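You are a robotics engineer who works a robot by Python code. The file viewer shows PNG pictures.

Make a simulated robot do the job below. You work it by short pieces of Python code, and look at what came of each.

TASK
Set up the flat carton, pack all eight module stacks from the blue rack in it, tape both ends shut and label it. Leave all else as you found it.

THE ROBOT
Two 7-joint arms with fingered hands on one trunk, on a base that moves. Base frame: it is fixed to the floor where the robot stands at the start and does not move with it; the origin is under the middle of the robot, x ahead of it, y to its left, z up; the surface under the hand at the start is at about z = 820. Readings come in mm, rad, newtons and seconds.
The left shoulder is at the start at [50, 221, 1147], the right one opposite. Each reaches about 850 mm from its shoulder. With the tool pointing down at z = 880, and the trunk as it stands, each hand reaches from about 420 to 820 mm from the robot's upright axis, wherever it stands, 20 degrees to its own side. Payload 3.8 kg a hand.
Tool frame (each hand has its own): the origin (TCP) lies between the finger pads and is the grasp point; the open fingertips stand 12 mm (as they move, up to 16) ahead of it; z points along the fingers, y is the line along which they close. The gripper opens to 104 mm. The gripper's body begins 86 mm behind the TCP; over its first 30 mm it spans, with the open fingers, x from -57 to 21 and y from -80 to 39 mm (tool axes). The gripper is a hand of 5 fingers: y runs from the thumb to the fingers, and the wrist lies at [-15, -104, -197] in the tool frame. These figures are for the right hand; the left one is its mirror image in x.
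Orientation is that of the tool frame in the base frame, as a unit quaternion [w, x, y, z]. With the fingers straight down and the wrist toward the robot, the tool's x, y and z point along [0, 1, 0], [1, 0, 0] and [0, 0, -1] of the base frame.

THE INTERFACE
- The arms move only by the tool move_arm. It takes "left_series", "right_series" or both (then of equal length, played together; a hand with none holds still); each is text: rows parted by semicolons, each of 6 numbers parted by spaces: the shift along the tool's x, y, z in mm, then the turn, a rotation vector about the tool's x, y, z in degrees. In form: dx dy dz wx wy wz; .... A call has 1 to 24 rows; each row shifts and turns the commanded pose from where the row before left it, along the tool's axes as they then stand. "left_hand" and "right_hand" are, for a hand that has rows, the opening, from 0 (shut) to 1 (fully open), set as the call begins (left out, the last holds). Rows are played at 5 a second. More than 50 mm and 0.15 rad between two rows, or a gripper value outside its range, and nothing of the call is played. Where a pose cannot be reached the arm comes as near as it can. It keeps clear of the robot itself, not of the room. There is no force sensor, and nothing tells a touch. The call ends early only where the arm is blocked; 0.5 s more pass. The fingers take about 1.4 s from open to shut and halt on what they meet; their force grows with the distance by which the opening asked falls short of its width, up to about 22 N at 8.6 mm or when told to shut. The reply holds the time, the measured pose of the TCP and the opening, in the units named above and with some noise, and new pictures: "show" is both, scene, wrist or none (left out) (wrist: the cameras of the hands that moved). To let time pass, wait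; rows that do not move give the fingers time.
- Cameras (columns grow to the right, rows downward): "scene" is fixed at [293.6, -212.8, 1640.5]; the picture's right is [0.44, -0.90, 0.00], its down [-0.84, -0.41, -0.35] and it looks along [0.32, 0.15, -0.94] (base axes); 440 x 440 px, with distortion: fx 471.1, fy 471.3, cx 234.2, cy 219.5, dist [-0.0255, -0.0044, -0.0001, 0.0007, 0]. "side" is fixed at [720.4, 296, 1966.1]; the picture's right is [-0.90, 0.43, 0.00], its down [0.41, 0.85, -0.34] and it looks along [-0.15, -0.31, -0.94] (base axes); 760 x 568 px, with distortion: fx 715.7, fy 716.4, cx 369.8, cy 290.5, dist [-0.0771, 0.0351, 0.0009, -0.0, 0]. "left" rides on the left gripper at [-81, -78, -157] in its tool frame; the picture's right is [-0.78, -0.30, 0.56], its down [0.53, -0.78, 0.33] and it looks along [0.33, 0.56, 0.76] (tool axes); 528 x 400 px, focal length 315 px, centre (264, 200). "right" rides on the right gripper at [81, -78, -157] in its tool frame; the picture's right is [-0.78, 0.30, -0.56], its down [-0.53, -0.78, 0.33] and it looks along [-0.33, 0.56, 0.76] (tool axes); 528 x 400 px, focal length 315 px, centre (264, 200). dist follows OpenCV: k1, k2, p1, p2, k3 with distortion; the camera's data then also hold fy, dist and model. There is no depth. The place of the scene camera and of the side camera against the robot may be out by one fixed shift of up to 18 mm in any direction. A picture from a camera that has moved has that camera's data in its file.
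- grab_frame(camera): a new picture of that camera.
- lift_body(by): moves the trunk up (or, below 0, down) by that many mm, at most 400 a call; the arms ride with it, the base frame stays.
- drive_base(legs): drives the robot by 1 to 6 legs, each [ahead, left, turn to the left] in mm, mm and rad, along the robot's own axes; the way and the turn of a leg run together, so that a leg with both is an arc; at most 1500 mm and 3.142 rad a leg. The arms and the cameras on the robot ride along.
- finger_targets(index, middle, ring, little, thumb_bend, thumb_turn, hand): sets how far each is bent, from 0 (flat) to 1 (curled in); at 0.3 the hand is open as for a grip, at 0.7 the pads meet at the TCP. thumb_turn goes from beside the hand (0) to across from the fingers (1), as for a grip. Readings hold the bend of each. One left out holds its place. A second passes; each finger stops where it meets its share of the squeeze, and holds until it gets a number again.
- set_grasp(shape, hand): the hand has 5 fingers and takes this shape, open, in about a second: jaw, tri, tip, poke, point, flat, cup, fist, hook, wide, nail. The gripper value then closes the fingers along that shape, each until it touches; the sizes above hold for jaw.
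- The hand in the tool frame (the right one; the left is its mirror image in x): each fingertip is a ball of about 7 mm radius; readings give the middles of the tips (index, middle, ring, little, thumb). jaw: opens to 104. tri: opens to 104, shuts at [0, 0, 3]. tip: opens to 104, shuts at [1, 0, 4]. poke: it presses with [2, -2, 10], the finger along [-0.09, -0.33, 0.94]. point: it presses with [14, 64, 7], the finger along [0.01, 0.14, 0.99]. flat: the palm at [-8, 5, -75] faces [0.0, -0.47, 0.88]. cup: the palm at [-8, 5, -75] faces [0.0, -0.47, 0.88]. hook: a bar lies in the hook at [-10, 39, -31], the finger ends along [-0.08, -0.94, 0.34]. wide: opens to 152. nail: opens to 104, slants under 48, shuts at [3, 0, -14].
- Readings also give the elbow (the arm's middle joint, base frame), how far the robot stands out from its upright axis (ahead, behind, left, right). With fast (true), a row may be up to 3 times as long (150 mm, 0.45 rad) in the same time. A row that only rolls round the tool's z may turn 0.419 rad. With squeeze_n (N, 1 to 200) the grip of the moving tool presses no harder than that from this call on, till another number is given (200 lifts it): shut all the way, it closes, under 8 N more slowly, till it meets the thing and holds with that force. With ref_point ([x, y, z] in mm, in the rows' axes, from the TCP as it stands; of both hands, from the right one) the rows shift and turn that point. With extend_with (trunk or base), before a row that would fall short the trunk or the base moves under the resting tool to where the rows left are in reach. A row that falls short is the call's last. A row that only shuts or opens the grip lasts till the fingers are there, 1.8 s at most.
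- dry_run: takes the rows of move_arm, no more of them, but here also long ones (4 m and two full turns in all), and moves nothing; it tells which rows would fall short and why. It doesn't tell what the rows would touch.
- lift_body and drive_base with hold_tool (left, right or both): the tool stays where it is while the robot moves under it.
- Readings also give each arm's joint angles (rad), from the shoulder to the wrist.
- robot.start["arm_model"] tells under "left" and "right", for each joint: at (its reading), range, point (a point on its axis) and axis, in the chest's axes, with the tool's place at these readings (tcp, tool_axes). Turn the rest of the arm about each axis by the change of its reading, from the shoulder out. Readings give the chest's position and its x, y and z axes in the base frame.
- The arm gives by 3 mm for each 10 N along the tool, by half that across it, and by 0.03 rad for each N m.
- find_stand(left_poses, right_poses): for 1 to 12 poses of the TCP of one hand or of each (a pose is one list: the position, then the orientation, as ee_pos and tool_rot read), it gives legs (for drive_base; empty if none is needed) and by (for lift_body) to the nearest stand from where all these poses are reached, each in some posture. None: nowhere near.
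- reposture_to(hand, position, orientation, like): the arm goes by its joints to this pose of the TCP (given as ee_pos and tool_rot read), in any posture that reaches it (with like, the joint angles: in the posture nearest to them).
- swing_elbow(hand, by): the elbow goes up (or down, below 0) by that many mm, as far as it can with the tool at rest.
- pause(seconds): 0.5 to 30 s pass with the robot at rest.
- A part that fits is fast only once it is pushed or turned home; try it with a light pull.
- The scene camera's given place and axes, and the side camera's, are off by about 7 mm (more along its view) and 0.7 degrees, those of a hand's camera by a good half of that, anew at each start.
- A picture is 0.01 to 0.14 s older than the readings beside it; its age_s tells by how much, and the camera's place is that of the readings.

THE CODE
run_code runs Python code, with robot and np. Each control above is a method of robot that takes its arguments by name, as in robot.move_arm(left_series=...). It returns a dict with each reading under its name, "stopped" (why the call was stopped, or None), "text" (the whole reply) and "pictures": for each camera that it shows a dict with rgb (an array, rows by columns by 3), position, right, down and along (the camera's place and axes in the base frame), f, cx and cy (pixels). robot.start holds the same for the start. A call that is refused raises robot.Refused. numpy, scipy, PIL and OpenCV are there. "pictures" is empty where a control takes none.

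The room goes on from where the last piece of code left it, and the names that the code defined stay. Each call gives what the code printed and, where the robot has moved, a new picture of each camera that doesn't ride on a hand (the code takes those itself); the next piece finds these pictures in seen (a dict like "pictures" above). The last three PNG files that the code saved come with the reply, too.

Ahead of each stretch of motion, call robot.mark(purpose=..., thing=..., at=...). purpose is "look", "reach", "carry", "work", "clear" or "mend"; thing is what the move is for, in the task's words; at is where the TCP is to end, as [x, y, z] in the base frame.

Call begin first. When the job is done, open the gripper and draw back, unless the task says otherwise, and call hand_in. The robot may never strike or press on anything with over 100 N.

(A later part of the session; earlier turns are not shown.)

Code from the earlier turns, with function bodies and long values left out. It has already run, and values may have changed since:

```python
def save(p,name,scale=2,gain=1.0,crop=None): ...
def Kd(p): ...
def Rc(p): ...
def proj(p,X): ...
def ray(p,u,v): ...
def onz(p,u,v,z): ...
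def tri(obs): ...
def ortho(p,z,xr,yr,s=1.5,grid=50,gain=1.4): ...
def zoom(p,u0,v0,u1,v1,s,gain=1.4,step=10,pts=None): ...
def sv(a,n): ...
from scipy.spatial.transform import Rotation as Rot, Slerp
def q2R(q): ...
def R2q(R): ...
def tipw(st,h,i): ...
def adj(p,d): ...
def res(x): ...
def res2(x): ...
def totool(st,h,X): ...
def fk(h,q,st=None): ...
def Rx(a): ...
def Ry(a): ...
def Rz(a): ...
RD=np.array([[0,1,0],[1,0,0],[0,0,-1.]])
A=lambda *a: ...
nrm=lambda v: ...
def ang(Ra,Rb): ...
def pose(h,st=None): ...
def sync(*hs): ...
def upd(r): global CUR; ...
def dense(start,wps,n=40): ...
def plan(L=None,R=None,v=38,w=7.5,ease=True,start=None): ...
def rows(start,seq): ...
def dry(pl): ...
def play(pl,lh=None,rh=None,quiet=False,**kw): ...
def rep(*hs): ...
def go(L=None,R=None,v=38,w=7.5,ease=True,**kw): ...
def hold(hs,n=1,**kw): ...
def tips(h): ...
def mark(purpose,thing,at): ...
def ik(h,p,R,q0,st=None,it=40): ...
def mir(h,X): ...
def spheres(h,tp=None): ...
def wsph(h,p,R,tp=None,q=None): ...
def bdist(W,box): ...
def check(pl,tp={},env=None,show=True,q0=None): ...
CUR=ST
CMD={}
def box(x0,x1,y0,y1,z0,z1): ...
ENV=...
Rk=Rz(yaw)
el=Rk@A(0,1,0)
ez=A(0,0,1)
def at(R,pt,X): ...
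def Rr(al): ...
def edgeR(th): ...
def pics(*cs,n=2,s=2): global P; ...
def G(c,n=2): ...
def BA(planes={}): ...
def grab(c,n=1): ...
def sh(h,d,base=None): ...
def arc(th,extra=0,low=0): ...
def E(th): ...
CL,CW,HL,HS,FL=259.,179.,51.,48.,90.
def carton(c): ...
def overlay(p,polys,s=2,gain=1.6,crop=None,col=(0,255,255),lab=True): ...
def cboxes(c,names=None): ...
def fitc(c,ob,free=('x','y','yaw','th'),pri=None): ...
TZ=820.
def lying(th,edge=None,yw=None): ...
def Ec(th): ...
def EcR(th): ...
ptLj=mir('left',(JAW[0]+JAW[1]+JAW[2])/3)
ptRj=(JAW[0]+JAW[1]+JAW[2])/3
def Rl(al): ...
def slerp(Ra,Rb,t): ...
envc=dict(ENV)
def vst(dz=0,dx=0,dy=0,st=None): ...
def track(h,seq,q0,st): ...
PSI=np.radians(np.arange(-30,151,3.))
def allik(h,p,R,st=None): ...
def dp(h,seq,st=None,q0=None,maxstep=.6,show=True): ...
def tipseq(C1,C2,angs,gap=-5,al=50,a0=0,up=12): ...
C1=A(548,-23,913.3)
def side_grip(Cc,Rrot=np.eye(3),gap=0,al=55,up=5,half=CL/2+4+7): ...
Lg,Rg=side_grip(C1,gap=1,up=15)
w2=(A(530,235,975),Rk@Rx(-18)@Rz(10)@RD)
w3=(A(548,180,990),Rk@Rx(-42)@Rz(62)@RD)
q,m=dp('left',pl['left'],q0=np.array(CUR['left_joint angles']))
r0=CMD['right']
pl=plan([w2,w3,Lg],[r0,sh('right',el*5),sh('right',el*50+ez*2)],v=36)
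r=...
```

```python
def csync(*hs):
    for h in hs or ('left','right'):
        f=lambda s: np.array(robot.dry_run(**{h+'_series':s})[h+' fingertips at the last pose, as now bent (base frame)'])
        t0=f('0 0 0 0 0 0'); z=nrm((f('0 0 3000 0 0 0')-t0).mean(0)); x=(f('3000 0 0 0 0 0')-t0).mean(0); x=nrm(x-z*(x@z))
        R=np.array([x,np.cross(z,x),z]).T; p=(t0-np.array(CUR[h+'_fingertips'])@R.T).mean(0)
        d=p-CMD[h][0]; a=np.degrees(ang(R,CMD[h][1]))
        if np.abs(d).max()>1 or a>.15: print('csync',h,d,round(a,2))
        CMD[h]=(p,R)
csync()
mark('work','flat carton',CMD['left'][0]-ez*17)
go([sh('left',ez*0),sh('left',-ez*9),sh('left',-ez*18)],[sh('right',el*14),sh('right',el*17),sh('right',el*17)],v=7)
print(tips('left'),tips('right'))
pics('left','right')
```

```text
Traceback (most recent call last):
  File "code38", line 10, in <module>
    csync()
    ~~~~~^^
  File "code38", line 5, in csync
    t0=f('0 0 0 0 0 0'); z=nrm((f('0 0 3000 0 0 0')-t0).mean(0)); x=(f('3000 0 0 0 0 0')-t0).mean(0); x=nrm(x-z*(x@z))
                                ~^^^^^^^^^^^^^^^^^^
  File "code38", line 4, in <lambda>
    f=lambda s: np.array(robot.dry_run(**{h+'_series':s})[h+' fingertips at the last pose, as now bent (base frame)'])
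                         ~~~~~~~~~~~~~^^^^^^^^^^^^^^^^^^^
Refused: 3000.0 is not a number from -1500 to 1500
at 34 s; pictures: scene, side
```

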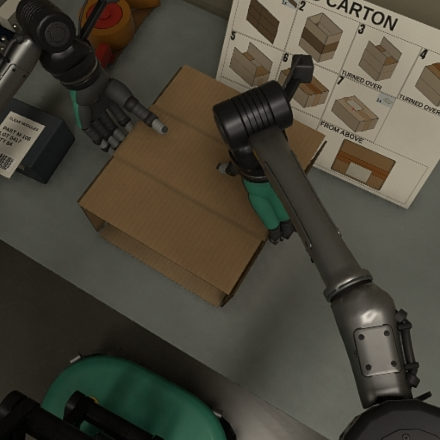

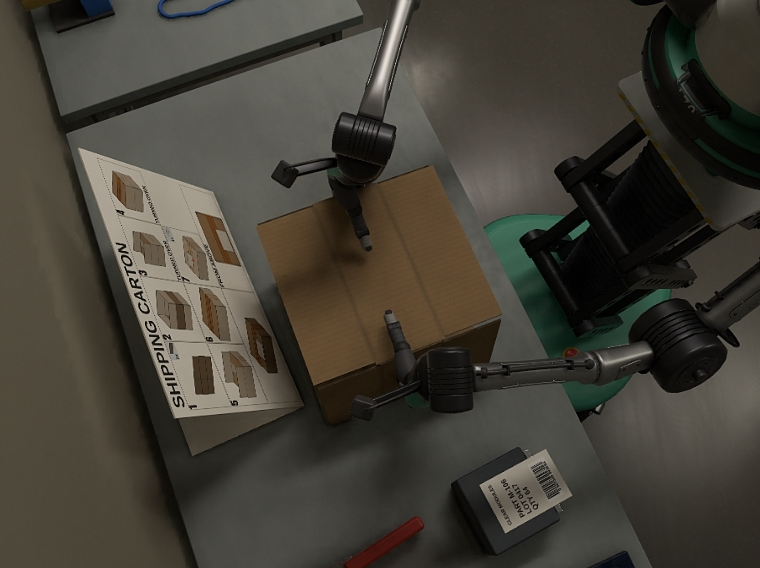

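```python
def csync(*hs):
    for h in hs or ('left','right'):
        f=lambda s: np.array(robot.dry_run(**{h+'_series':s})[h+' fingertips at the last pose, as now bent (base frame)'])
        t0=f('0 0 0 0 0 0'); z=nrm((f('0 0 1400 0 0 0')-t0).mean(0)); x=(f('1400 0 0 0 0 0')-t0).mean(0); x=nrm(x-z*(x@z))
        R=np.array([x,np.cross(z,x),z]).T; p=(t0-np.array(CUR[h+'_fingertips'])@R.T).mean(0)
        d=p-CMD[h][0]; a=np.degrees(ang(R,CMD[h][1]))
        if np.abs(d).max()>1 or a>.15: print('csync',h,d,round(a,2))
        CMD[h]=(p,R)
csync()
mark('work','flat carton',CMD['left'][0]-ez*17)
go([sh('left',ez*0),sh('left',-ez*9),sh('left',-ez*18)],[sh('right',el*14),sh('right',el*17),sh('right',el*17)],v=7)
print(tips('left'),tips('right'))
pics('left','right')
```

```text
csync left [0.34 1.19 2.13] 0.17
csync right [-0.79  1.39  0.79] 0.35
left t=35.4 pos [570.1  88.5 963. ] err [0.61 2.43 0.63] rot err [0.31 0.15 0.07] w 98.2 bend [0.3, 0.3, 0.3, 0.31, 0.34, 0.97] q [ 0.89  0.22 -0.43  1.18  0.8  -1.82  1.88]
right t=35.4 pos [ 547.7  -90.1 1004.9] err [ 0.45 -1.3  -0.39] rot err [-0.22  0.02 -0.29] w 101.1 bend [0.36, 0.3, 0.3, 0.34, 0.3, 0.97] q [ 1.7   0.43 -1.76  1.32 -1.55  1.58 -0.59]
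[[ 578.63  119.77  912.69]
 [ 562.11  120.24  912.59]
 [ 547.04  125.74  914.4 ]
 [ 531.69  141.24  926.93]
 [ 566.73   53.25 1010.46]] [[ 548.95 -132.42  977.23]
 [ 531.13 -139.43  974.01]
 [ 514.59 -140.93  977.32]
 [ 500.91 -143.04  995.79]
 [ 553.03  -37.58 1029.74]]
at 35 s; pictures: scene, side, left.png, right.png
```

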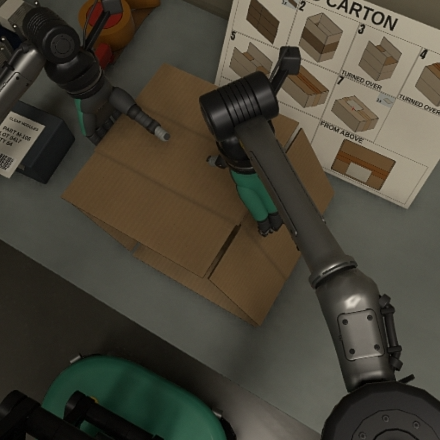

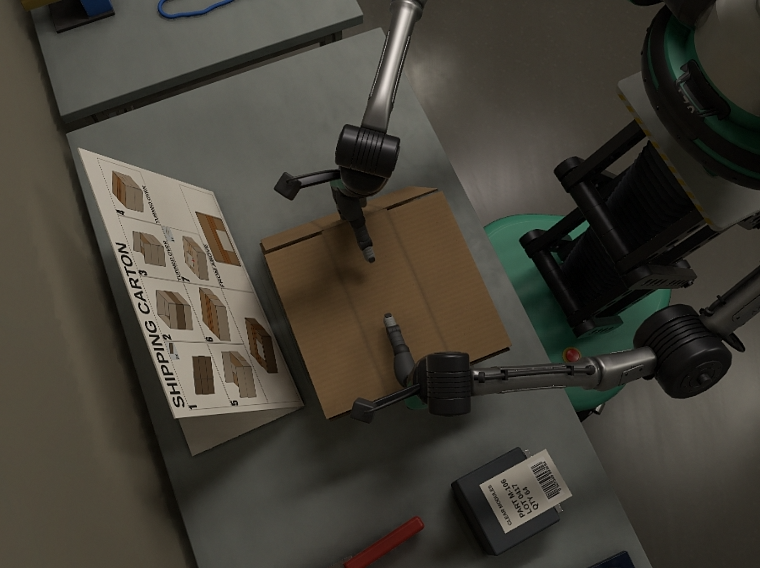

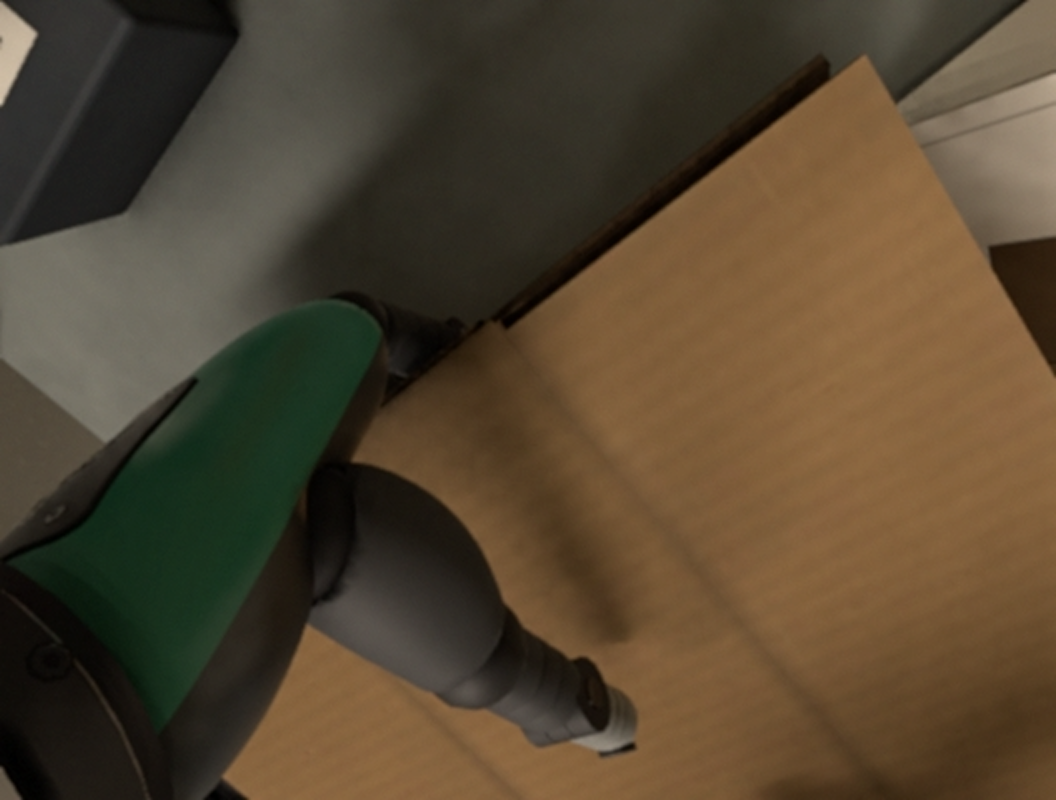

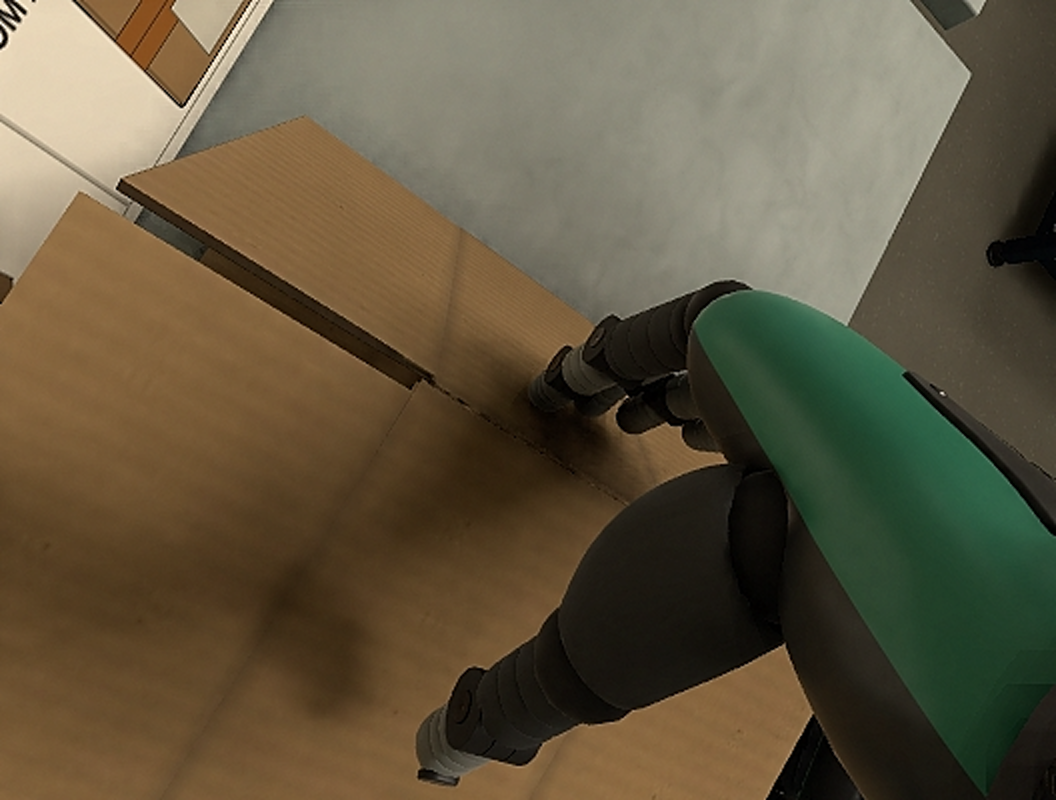

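```python
S,D=P['scene'],P['side']
CT=fitc(lying(112,A(556,70,823.5)),[(S,'Bm',2,63,197),(S,'Bm',3,203,279),(S,'Bp',2,167,66),(D,'Bm',3,438,190),(D,'Bp',3,266,252),(D,'Bm',2,511,347),(D,'Bp',2,328,419),(S,'Cm',3,136,251),(S,'Cm',2,257,326),(P['right'],'Bp',3,39,95.5),(P['right'],'B',3,210,190),(P['left'],'Bp',2,432,27),(P['left'],'B',2,249,160)],('x','y','z','yaw','roll','th','Bp','Bm'))
print(carton(CT)['C'],carton(CT)['B'])
for h in ('left','right'):
    W,N=wsph(h,*pose(h)); print({n:(round(bdist(W,b).min(),1),N[bdist(W,b).argmin()]) for n,b in cboxes(CT,['A','B','D']).items()}, bdist(W[34:35],cboxes(CT)['B']))
sv(overlay(S,carton(CT),3,crop=(50,40,380,340)),'a.png'); sv(overlay(P['left'],carton(CT),2,2),'b.png'); sv(overlay(P['right'],carton(CT),2,2),'c.png')
```

```text
fit rms 2.59 t [550.   -28.13 910.72] th 62.2 {'x': 3.0, 'y': -2.6, 'z': 4.2, 'yaw': 0.7, 'roll': -4.3, 'th': -5.8, 'Bp': -0.7, 'Bm': 3.6}
[[ 506.4    57.2   823.25]
 [ 485.28 -200.23  842.41]
 [ 586.94 -208.52  843.12]
 [ 608.06   48.91  823.96]] [[ 491.95 -105.16  997.48]
 [ 513.07  152.27  978.32]
 [ 614.73  143.98  979.03]
 [ 593.61 -113.45  998.19]]
{'D': (np.float64(156.6), 'ttip'), 'B': (np.float64(2.6), 'finger'), 'A': (np.float64(-1.3), 'finger')} [14.85]
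{'D': (np.float64(-1.6), 'tip'), 'B': (np.float64(18.0), 'tip'), 'A': (np.float64(177.4), 'ttip')} [27.34]
at 35 s; pictures: a.png, b.png, c.png
```

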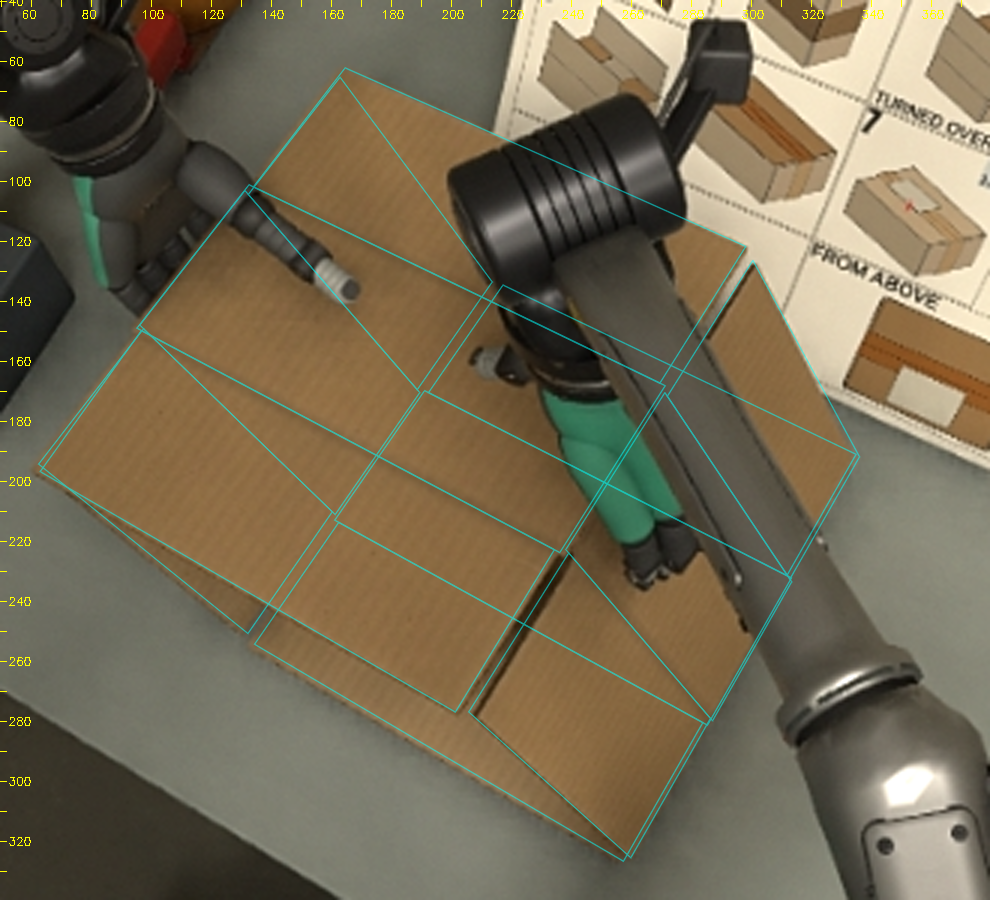

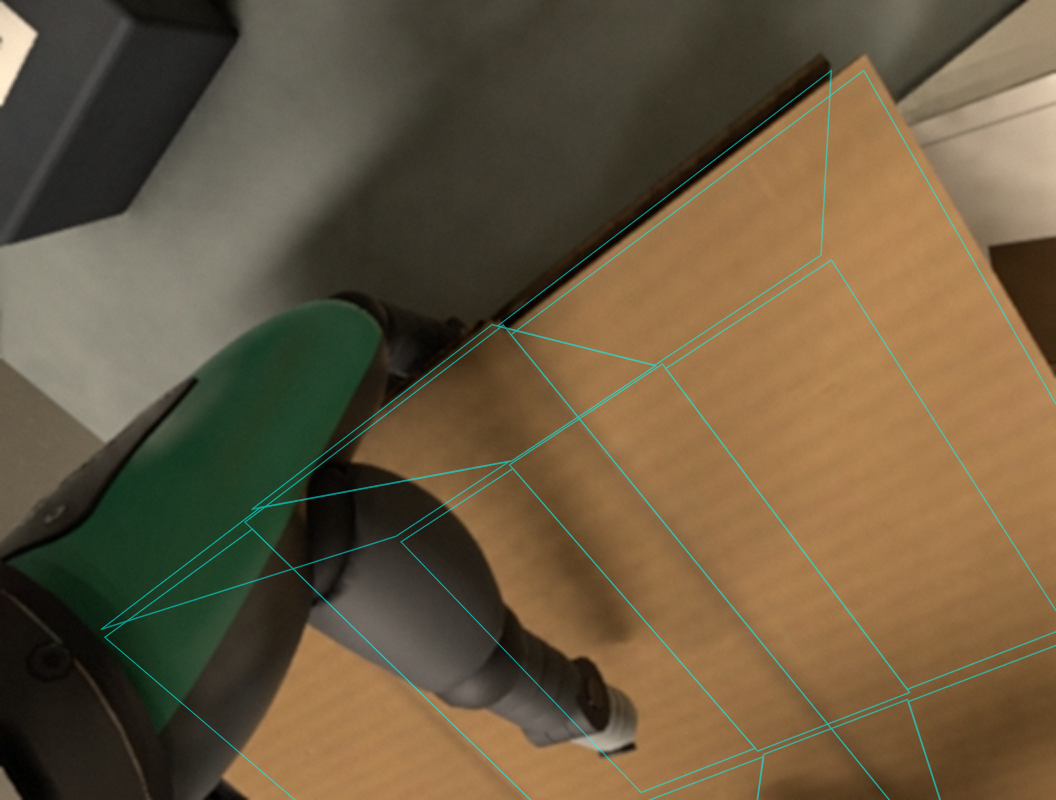

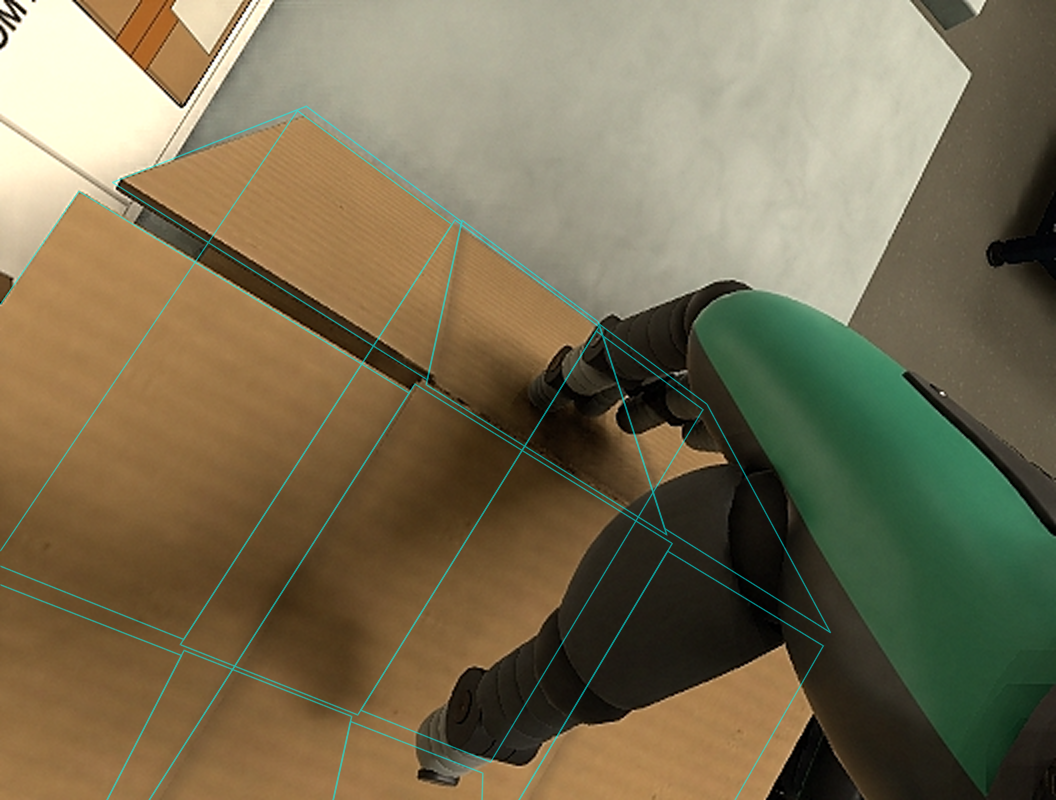

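```python
EL=A(557,53,824); C1=EL-el*CL/2+ez*CW/2
Lg,Rg=side_grip(C1,gap=1,up=5)
l0=CMD['left']; d=Lg[0]-l0[0]; print(d)
lw=[sh('left',d*0.1+ez*5),sh('left',d*0.45+ez*9),sh('left',d*0.95+ez*9),sh('left',-ez*4,Lg)]
rw=[sh('right',-el*25+ez*0),sh('right',-el*55-ez*1),sh('right',-el*76-ez*2),sh('right',-el*77-ez*2)]
mark('work','flat carton',lw[-1][0])
go(lw,rw,v=[14,14,12,6])
print(tips('left'),tips('right'))
pics('left','right')
```

```text
[ -3.42 -54.13   6.07]
left t=37.9 pos [566.5  31.8 965.2] err [ 0.42 -0.14  0.76] rot err [ 0.17 -0.14  0.12] w 96.5 bend [0.3, 0.3, 0.3, 0.31, 0.34, 0.97] q [ 0.96  0.22 -0.64  1.16  0.94 -1.72  2.02]
right t=37.9 pos [ 540.6 -165.6 1002.6] err [ 0.53 -0.14 -0.69] rot err [-0.   -0.04 -0.07] w 101.2 bend [0.31, 0.3, 0.3, 0.34, 0.3, 0.97] q [ 1.71  0.64 -1.78  1.44 -1.58  1.55 -0.68]
[[ 575.19   62.97  914.85]
 [ 558.66   63.45  914.71]
 [ 543.6    68.96  916.47]
 [ 528.22   84.5   928.93]
 [ 564.28   -3.36 1014.64]] [[ 541.74 -218.    973.5 ]
 [ 524.51 -215.44  971.45]
 [ 507.72 -216.45  974.79]
 [ 494.03 -218.69  993.23]
 [ 545.7  -113.15 1027.65]]
at 38 s; pictures: scene, side, left.png, right.png
```

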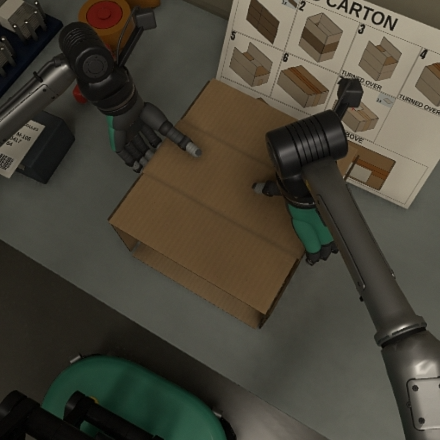

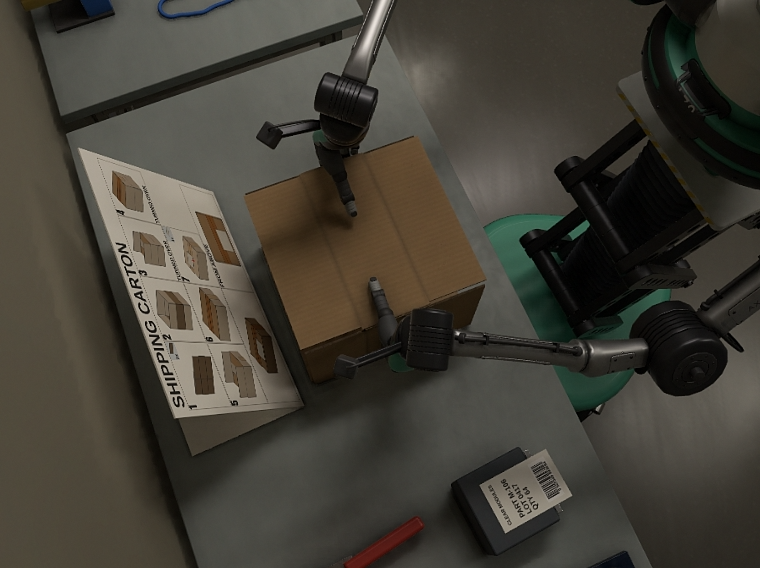

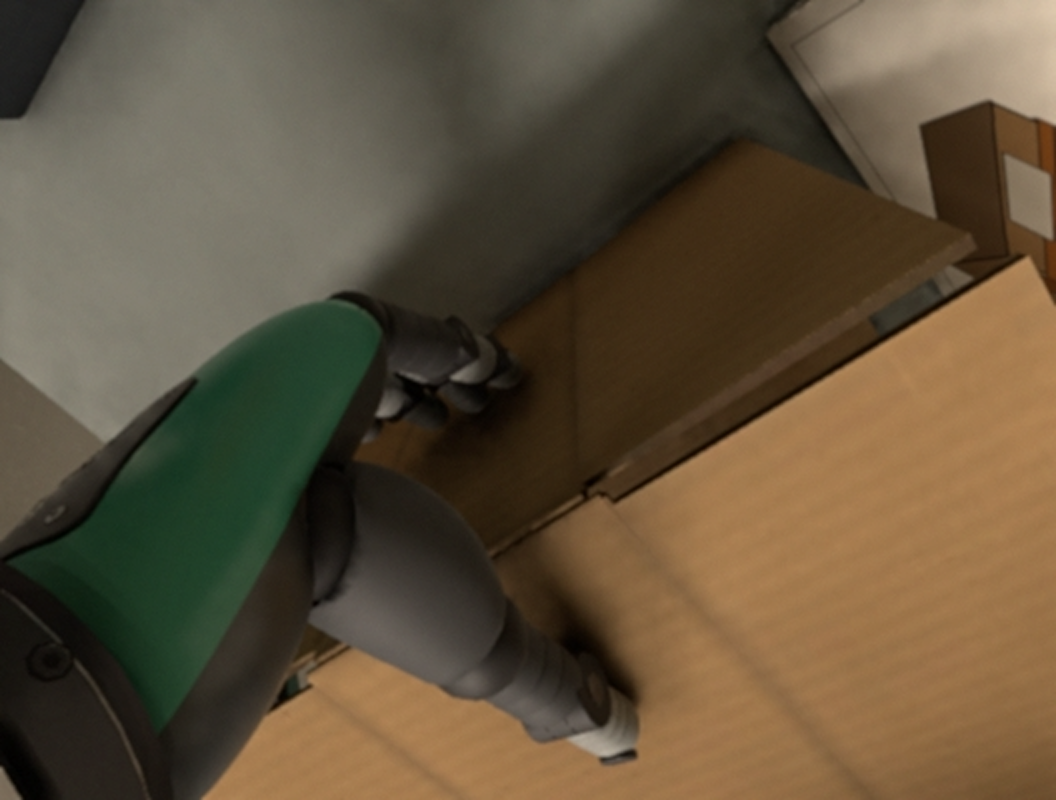

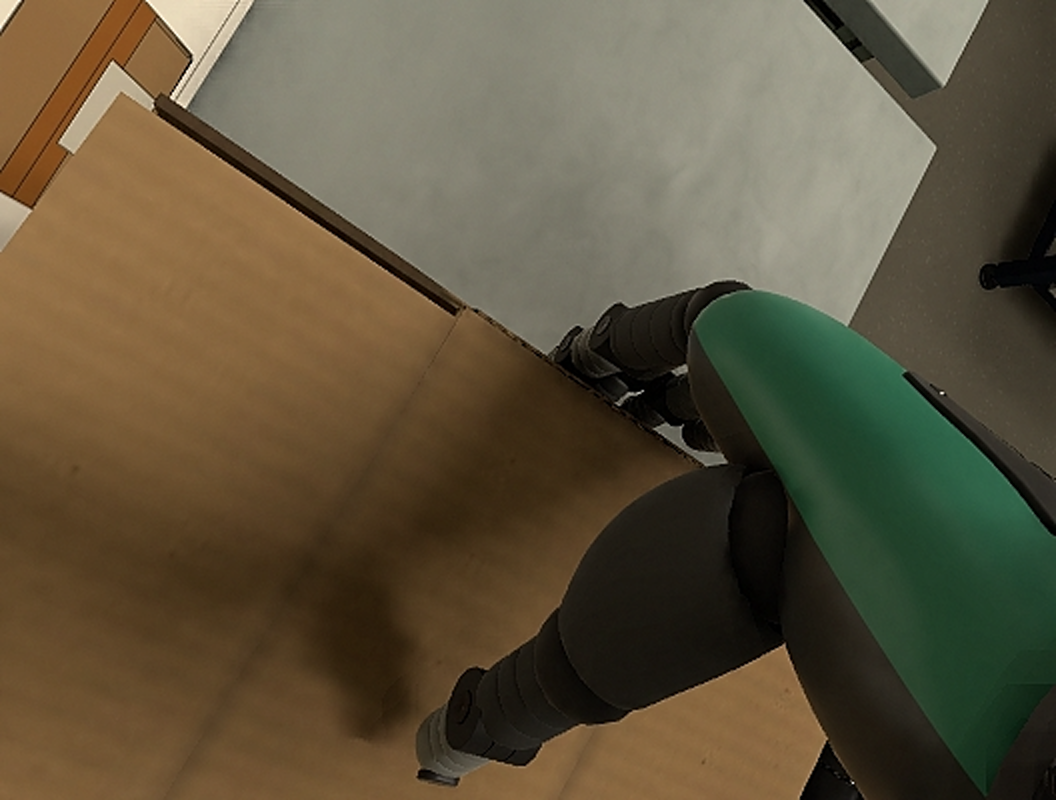

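```python
mark('clear','flat carton',CMD['right'][0]-el*25+ez*10)
go([sh('left',-ez*3),sh('left',-ez*5),sh('left',-ez*5)],[sh('right',el*3),sh('right',el*2),sh('right',-el*25+ez*10)],v=[3,3,12])
print(tips('left'),tips('right'))
pics('right')
S,D=P['scene'],P['side']
# preview of the posture change
pA=(A(500,-400,1100),Rk@Rx(40)@Rz(-80)@RD); pB=(A(520,-380,1090),Rr(55))
qa,_=ik('right',*pA,CUR['right_joint angles'],it=200); Q,M,El=allik('right',*pB); i=np.argmin(np.abs(PSI-np.radians(48))); qb=Q[i,0]; print(qa,qb,M[i,0])
for s in np.linspace(0,1,9):
    q=qa*(1-s)+qb*s; p,R_,pts,_=fk('right',q,CUR); W,N=wsph('right',p,R_,None,q); print(p,{n:round(bdist(W,b).min()) for n,b in {**ENV,**cboxes(CT,['D','Dp','B'])}.items() if bdist(W,b).min()<120})
```

```text
left t=39.7 pos [565.5  33.  962.5] err [-0.58  1.06  3.06] rot err [-0.41 -0.43  0.02] w 96.9 bend [0.3, 0.29, 0.3, 0.31, 0.35, 0.97] q [ 0.95  0.22 -0.64  1.16  0.94 -1.71  2.02]
right t=39.7 pos [ 538.2 -189.8 1013.1] err [ 0.46  0.56 -0.19] rot err [-0.01 -0.13 -0.2 ] w 102.2 bend [0.31, 0.3, 0.3, 0.34, 0.3, 0.97] q [ 1.73  0.7  -1.77  1.47 -1.58  1.57 -0.72]
[[ 574.49   63.64  911.89]
 [ 558.37   65.15  911.39]
 [ 542.91   69.71  913.29]
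 [ 527.5    85.4   925.51]
 [ 561.56   -2.7  1012.56]] [[ 539.51 -240.69  983.23]
 [ 521.63 -238.63  982.3 ]
 [ 505.24 -240.57  985.25]
 [ 491.52 -242.78 1003.67]
 [ 543.39 -137.36 1038.15]]
[ 1.86  1.26 -1.7   1.48 -1.48  1.56 -1.39] [ 1.08  1.   -0.61  1.24  1.45 -1.87  1.79] 0.13406071439286227
[ 499.99 -400.   1100.  ] {}
[ 589.91 -315.06 1181.01] {}
[ 654.56 -305.35 1292.08] {}
[ 694.1  -369.73 1363.07] {}
[ 710.21 -457.72 1354.02] {}
[ 701.73 -511.64 1277.09] {}
[ 666.34 -504.14 1178.96] {}
[ 604.12 -447.33 1107.92] {}
[ 519.93 -380.08 1089.98] {}
at 41 s; pictures: scene, side, right.png
```

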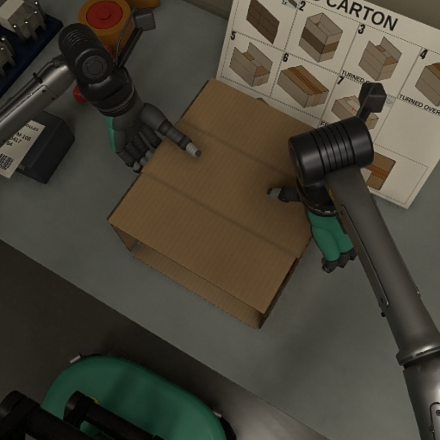

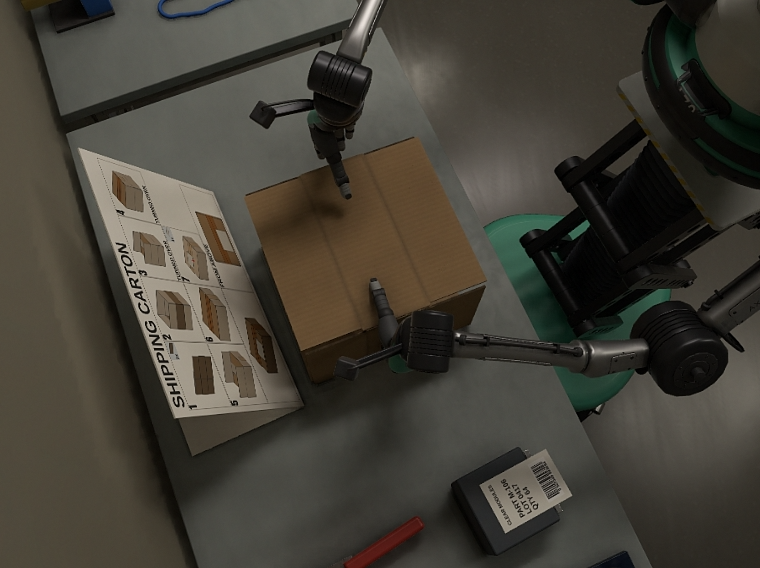

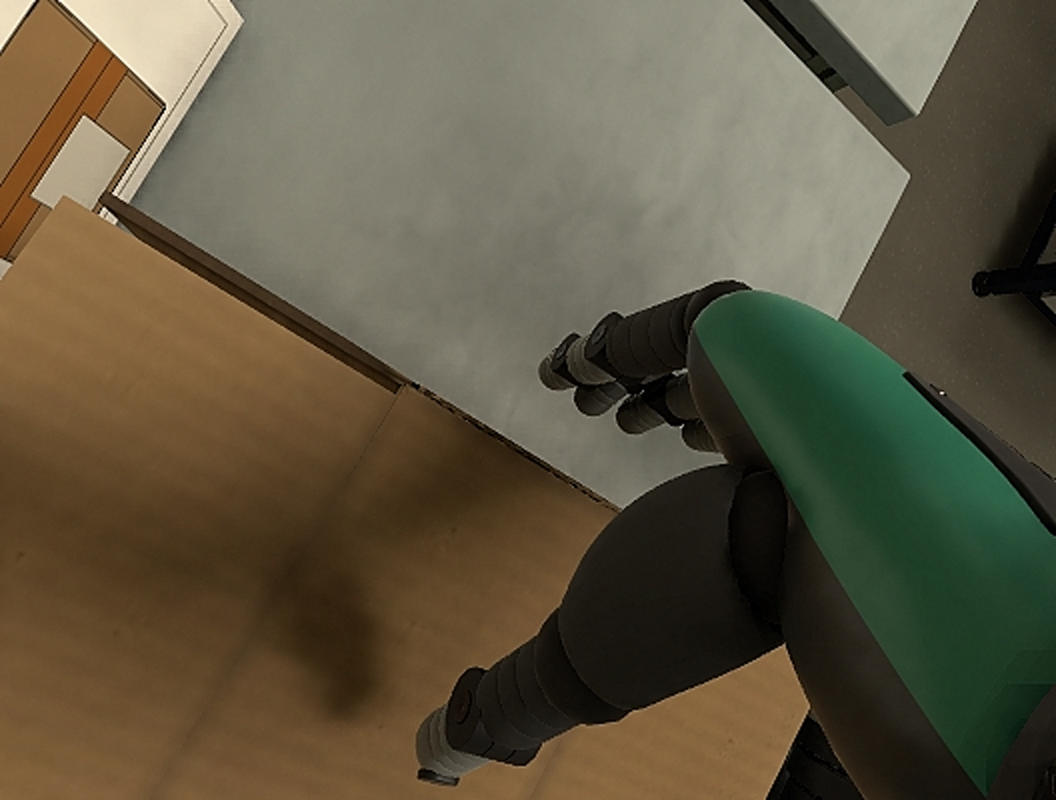

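```python
CT=fitc(lying(87,A(557,58,823.5)),[(S,'Bm',2,109,222),(S,'Bm',3,264,314),(S,'Bp',2,213,80),(D,'Bm',3,415,139),(D,'Bp',3,246,197),(D,'Bm',2,485,281),(D,'Bp',2,302,348),(S,'Cm',3,131,253),(S,'Cm',2,260,328),(P['right'],'Bp',3,31.5,98),(P['right'],'B',3,200,193),(P['left'],'Bp',2,513,129),(P['left'],'B',2,301,247),(P['left'],'Ap',2,367,70)],('x','y','z','yaw','roll','th'))
print(carton(CT)['C'],carton(CT)['B'])
pA=(A(505,-335,1075),Rk@Rx(35)@Rz(-85)@RD); pB=(A(515,-335,1040),Rr(55))
mark('reach','flat carton',pB[0])
go(R=[pA])
Q,M,El=allik('right',*pB); i=np.argmin(np.abs(PSI-np.radians(48))); qb=Q[i,0]; print(qb,M[i,0])
try:
    r=upd(robot.reposture_to(hand='right',position=[float(x) for x in pB[0]],orientation=R2q(pB[1]),like=[float(x) for x in qb])); print(r['text'][:200],r['stopped']); CMD['right']=pB; csync('right'); rep()
except robot.Refused as e: print('refused',e)
```

```text
fit rms 2.07 t [545.63 -73.3  911.91] th 92.5 {'x': 1.1, 'y': 2.3, 'z': -1.0, 'yaw': 1.0, 'roll': -0.1, 'th': -0.5}
[[ 504.98   63.36  820.46]
 [ 485.18 -194.89  821.09]
 [ 586.88 -202.69  821.12]
 [ 606.69   55.55  820.48]] [[ 484.58 -202.16 1003.34]
 [ 504.39   56.08 1002.71]
 [ 606.09   48.28 1002.73]
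 [ 586.28 -209.96 1003.37]]
right t=43.1 pos [ 505.  -333.3 1076.2] err [0.  1.7 1.2] rot err [-0.17 -0.09 -0.04] w 102.2 bend [0.31, 0.3, 0.3, 0.34, 0.3, 0.97] q [ 1.8   1.14 -1.69  1.58 -1.55  1.59 -1.11]
[ 0.88  0.95 -0.49  1.39  1.38 -1.81  1.88] 0.20095405183430248
time_s: 48.1
left_ee_pos: [566.3, 32.9, 961.7]
left_tool_rot: [-0.019, 0.042, 0.885, -0.463]
left_width: 94.2
left_shape: jaw
left_bend: [0.3, 0.3, 0.3, 0.31, 0.38, 0.97]
left_fingertips: [[-5.6, 58.4 None
left t=48.1 pos [566.3  32.9 961.7] err [0.22 0.96 2.26] rot err [-0.25 -0.28  0.07] w 94.2 bend [0.3, 0.3, 0.3, 0.31, 0.38, 0.97] q [ 0.96  0.22 -0.64  1.16  0.94 -1.71  2.02]
right t=48.1 pos [ 514.3 -334.6 1041.2] err [-0.47  0.04  1.05] rot err [-0.02  0.04  0.07] w 102.2 bend [0.31, 0.3, 0.3, 0.34, 0.3, 0.97] q [ 0.87  0.95 -0.48  1.4   1.38 -1.8   1.89]
at 49 s; pictures: scene, side
```

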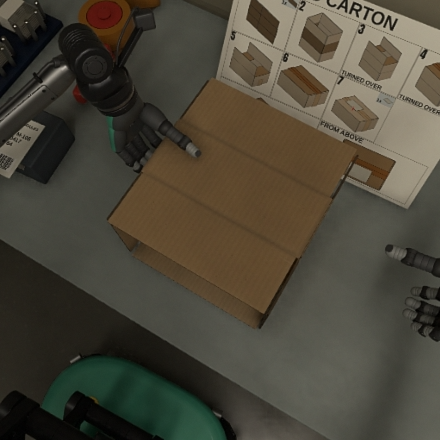

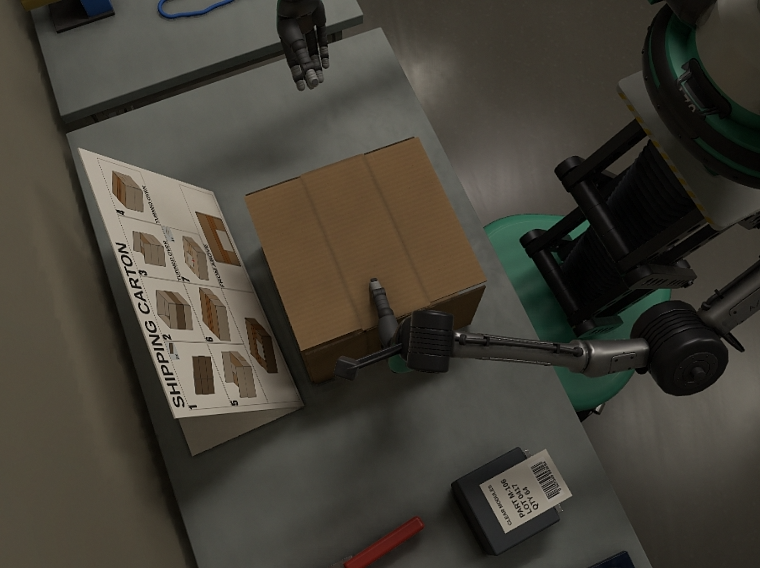

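```python
yaw=-4.5; Rk=Rz(yaw); ef=Rk@A(1,0,0); el=Rk@A(0,1,0)
C1=A(545.6,-73.3,912.5)
Rg=at(Rr(48),ptRj,C1-el*141+ez*12.5+ef*2)
wp=[sh('right',-el*45+ez*35,Rg),sh('right',-el*8+ez*7,Rg),sh('right',el*2+ez*1,Rg),sh('right',el*6-ez*3,Rg)]
l0=CMD['left']
pl=plan([l0,l0,l0,sh('left',-el*5)],wp,v=[35,25,6,4]); check(pl)
mark('reach','flat carton',Rg[0])
play(pl); print(tips('left'),tips('right'))
pics('left','right')
```

```text
left 10 rows, ik err 0.1 q [ 0.96  0.21 -0.64  1.14  0.93 -1.71  2.02] {}
right 10 rows, ik err 0.0 q [ 0.89  0.56 -0.63  1.4   1.03 -1.77  2.13] {}
hand-hand 106 at row 9
left t=51.3 pos [567.   29.3 963.3] err [1.32 2.34 3.86] rot err [-0.51 -0.47  0.18] w 96.1 bend [0.29, 0.29, 0.3, 0.31, 0.37, 0.97] q [ 0.96  0.22 -0.64  1.16  0.94 -1.71  2.02]
right t=51.3 pos [ 549.6 -176.1  969.8] err [-1.35 -5.05  2.15] rot err [-0.67 -0.03 -0.17] w 103.8 bend [0.29, 0.29, 0.3, 0.34, 0.29, 0.97] q [ 0.93  0.61 -0.71  1.4   1.09 -1.74  2.15]
[[ 576.39   61.5   913.41]
 [ 559.74   61.65  912.22]
 [ 544.34   65.86  914.  ]
 [ 528.88   81.53  926.18]
 [ 562.99   -5.63 1012.79]] [[ 552.03 -215.98  924.39]
 [ 536.09 -214.6   922.39]
 [ 518.69 -215.08  925.47]
 [ 504.53 -223.53  941.62]
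 [ 553.46 -134.16 1013.13]]
at 53 s; pictures: scene, side, left.png, right.png
```

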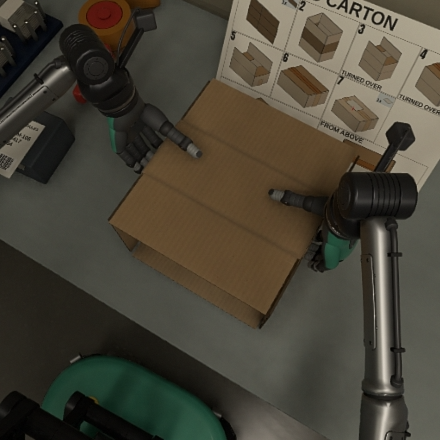

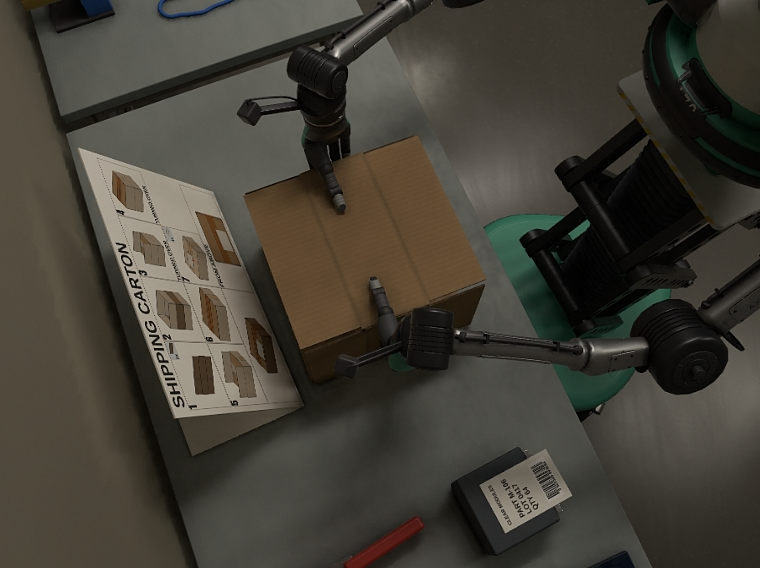

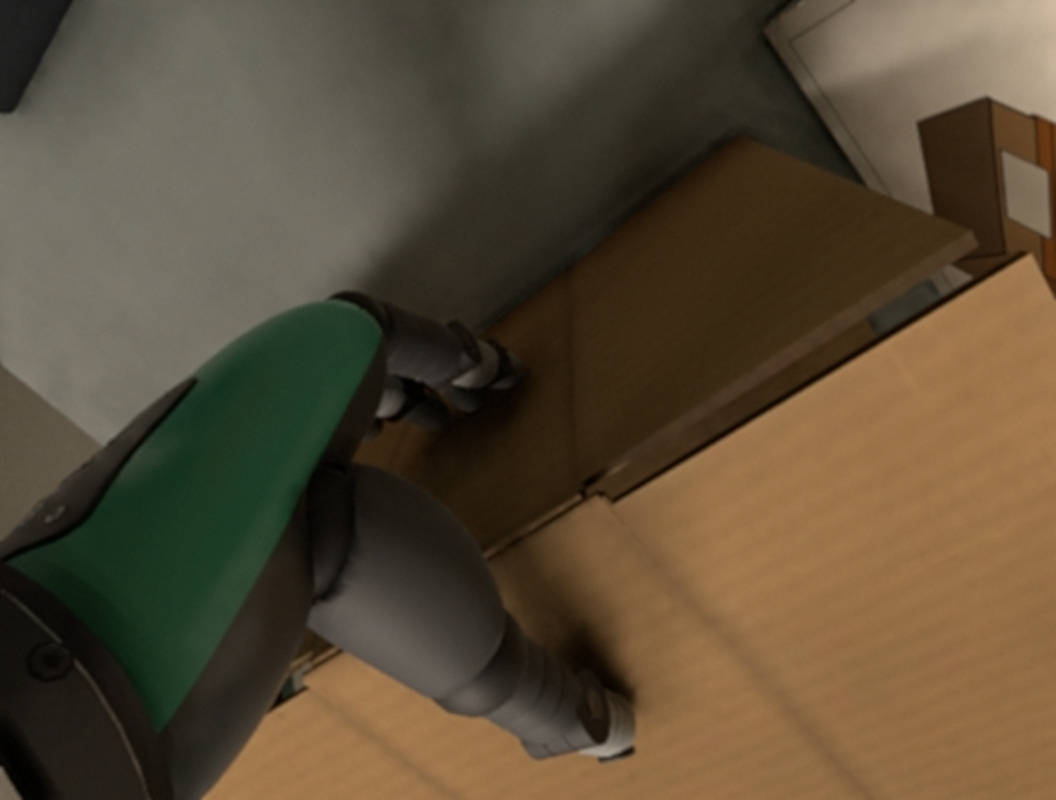

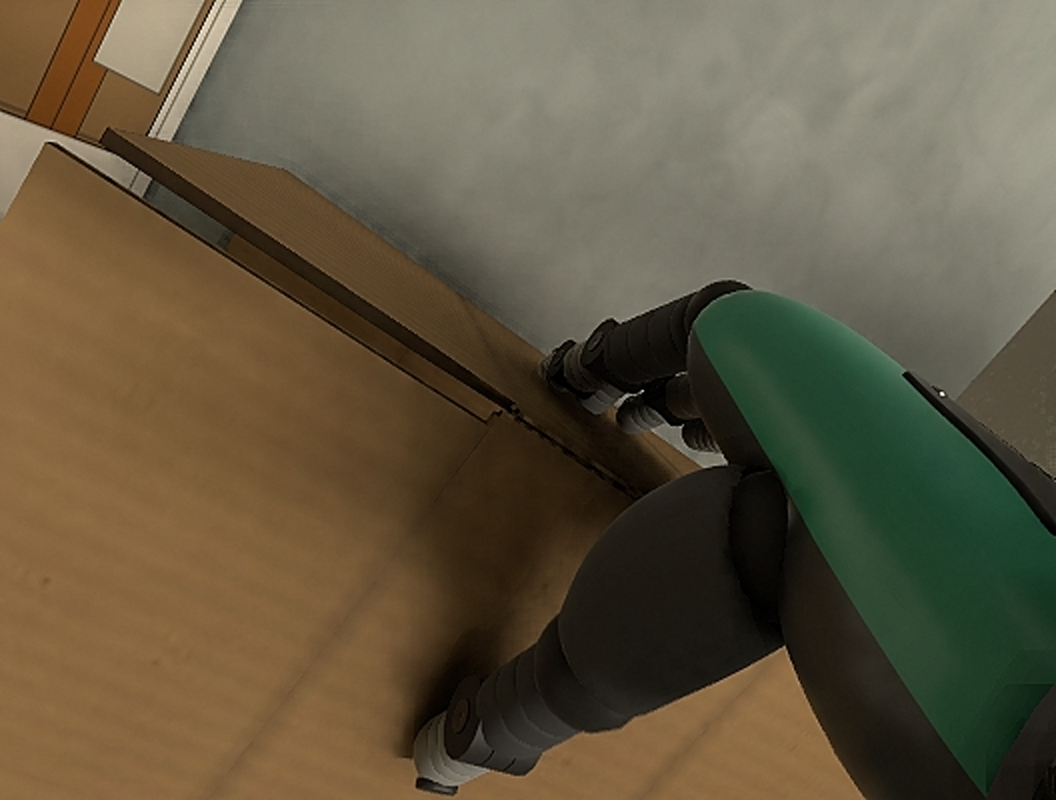

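```python
def rigid(base,c0,c1,Rrot): return (c1+Rrot@(base[0]-c0),Rrot@base[1])
GL=sh('left',-el*4+ez*1.5); GR=sh('right',el*4+ez*0.5)
C2=A(525,-50,961.5)
def tipw_(a,extra=None):
    s=a/90; zc=TZ+141.5*np.sin(np.radians(a))+92.5*np.cos(np.radians(a))+(14*np.sin(np.pi*s)**.4 if extra is None else extra)
    c=C1*(1-s)+C2*s; c[2]=zc; Rr_=Rot.from_rotvec(-el*np.radians(a)).as_matrix()
    return rigid(GL,C1,c,Rr_),rigid(GR,C1,c,Rr_)
W_=[(GL,GR),tipw_(0,8)]+[tipw_(a) for a in (6,15,30,45,60,75,84)]+[tipw_(90,8)]
pl=plan([w[0] for w in W_],[w[1] for w in W_],v=[3,8]+[25]*8,w=6); check(pl); print(dry(pl)); dp('left',pl['left'],q0=np.array(CUR['left_joint angles'])); dp('right',pl['right'],q0=np.array(CUR['right_joint angles']))
W_=W_[:4]
mark('carry','flat carton',tipw_(90,0)[1][0])
go([w[0] for w in W_],[w[1] for w in W_],v=[3,8,20,25],w=5); print(tips('left'),tips('right'))
pics('left','right')
```

```text
left 19 rows, ik err 0.1 q [-0.16  0.3  -0.34  1.95 -0.14 -0.08  1.91] {}
right 19 rows, ik err 0.2 q [-0.4   0.12 -0.13  2.08 -0.74 -0.08  2.36] {}
hand-hand 97 at row 9
every row is in reach
left cost 0.6 minmargin 0.29 at 2 maxstep 0.19 psi [39. 39. 39. 39. 39. 39. 39. 33. 27. 21.]
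right cost 1.7 minmargin 0.16 at 13 maxstep 0.25 psi [51. 51. 48. 45. 45. 45. 42. 36. 24.  9.]
left t=56.9 pos [ 550.7   35.3 1005.6] err [ 1.68  7.43 -0.92] rot err [0.91 0.18 0.44] w 93.6 bend [0.3, 0.29, 0.3, 0.31, 0.38, 0.97] q [ 0.86  0.39 -0.67  1.57  0.91 -1.62  2.15]
right t=56.9 pos [ 533.5 -168.7 1012.3] err [ 0.47 -6.68 -1.4 ] rot err [-0.97  0.25 -0.6 ] w 94.5 bend [0.28, 0.29, 0.3, 0.34, 0.38, 0.97] q [ 0.83  0.76 -0.67  1.78  1.02 -1.62  2.29]
[[ 572.43   66.2   959.48]
 [ 556.32   68.77  952.58]
 [ 540.78   72.08  952.41]
 [ 522.72   87.63  960.47]
 [ 535.23    0.45 1051.04]] [[ 547.06 -209.82  970.06]
 [ 532.16 -208.49  964.06]
 [ 514.54 -208.88  962.64]
 [ 496.69 -216.88  974.9 ]
 [ 527.18 -128.33 1052.07]]
at 58 s; pictures: scene, side, left.png, right.png
```

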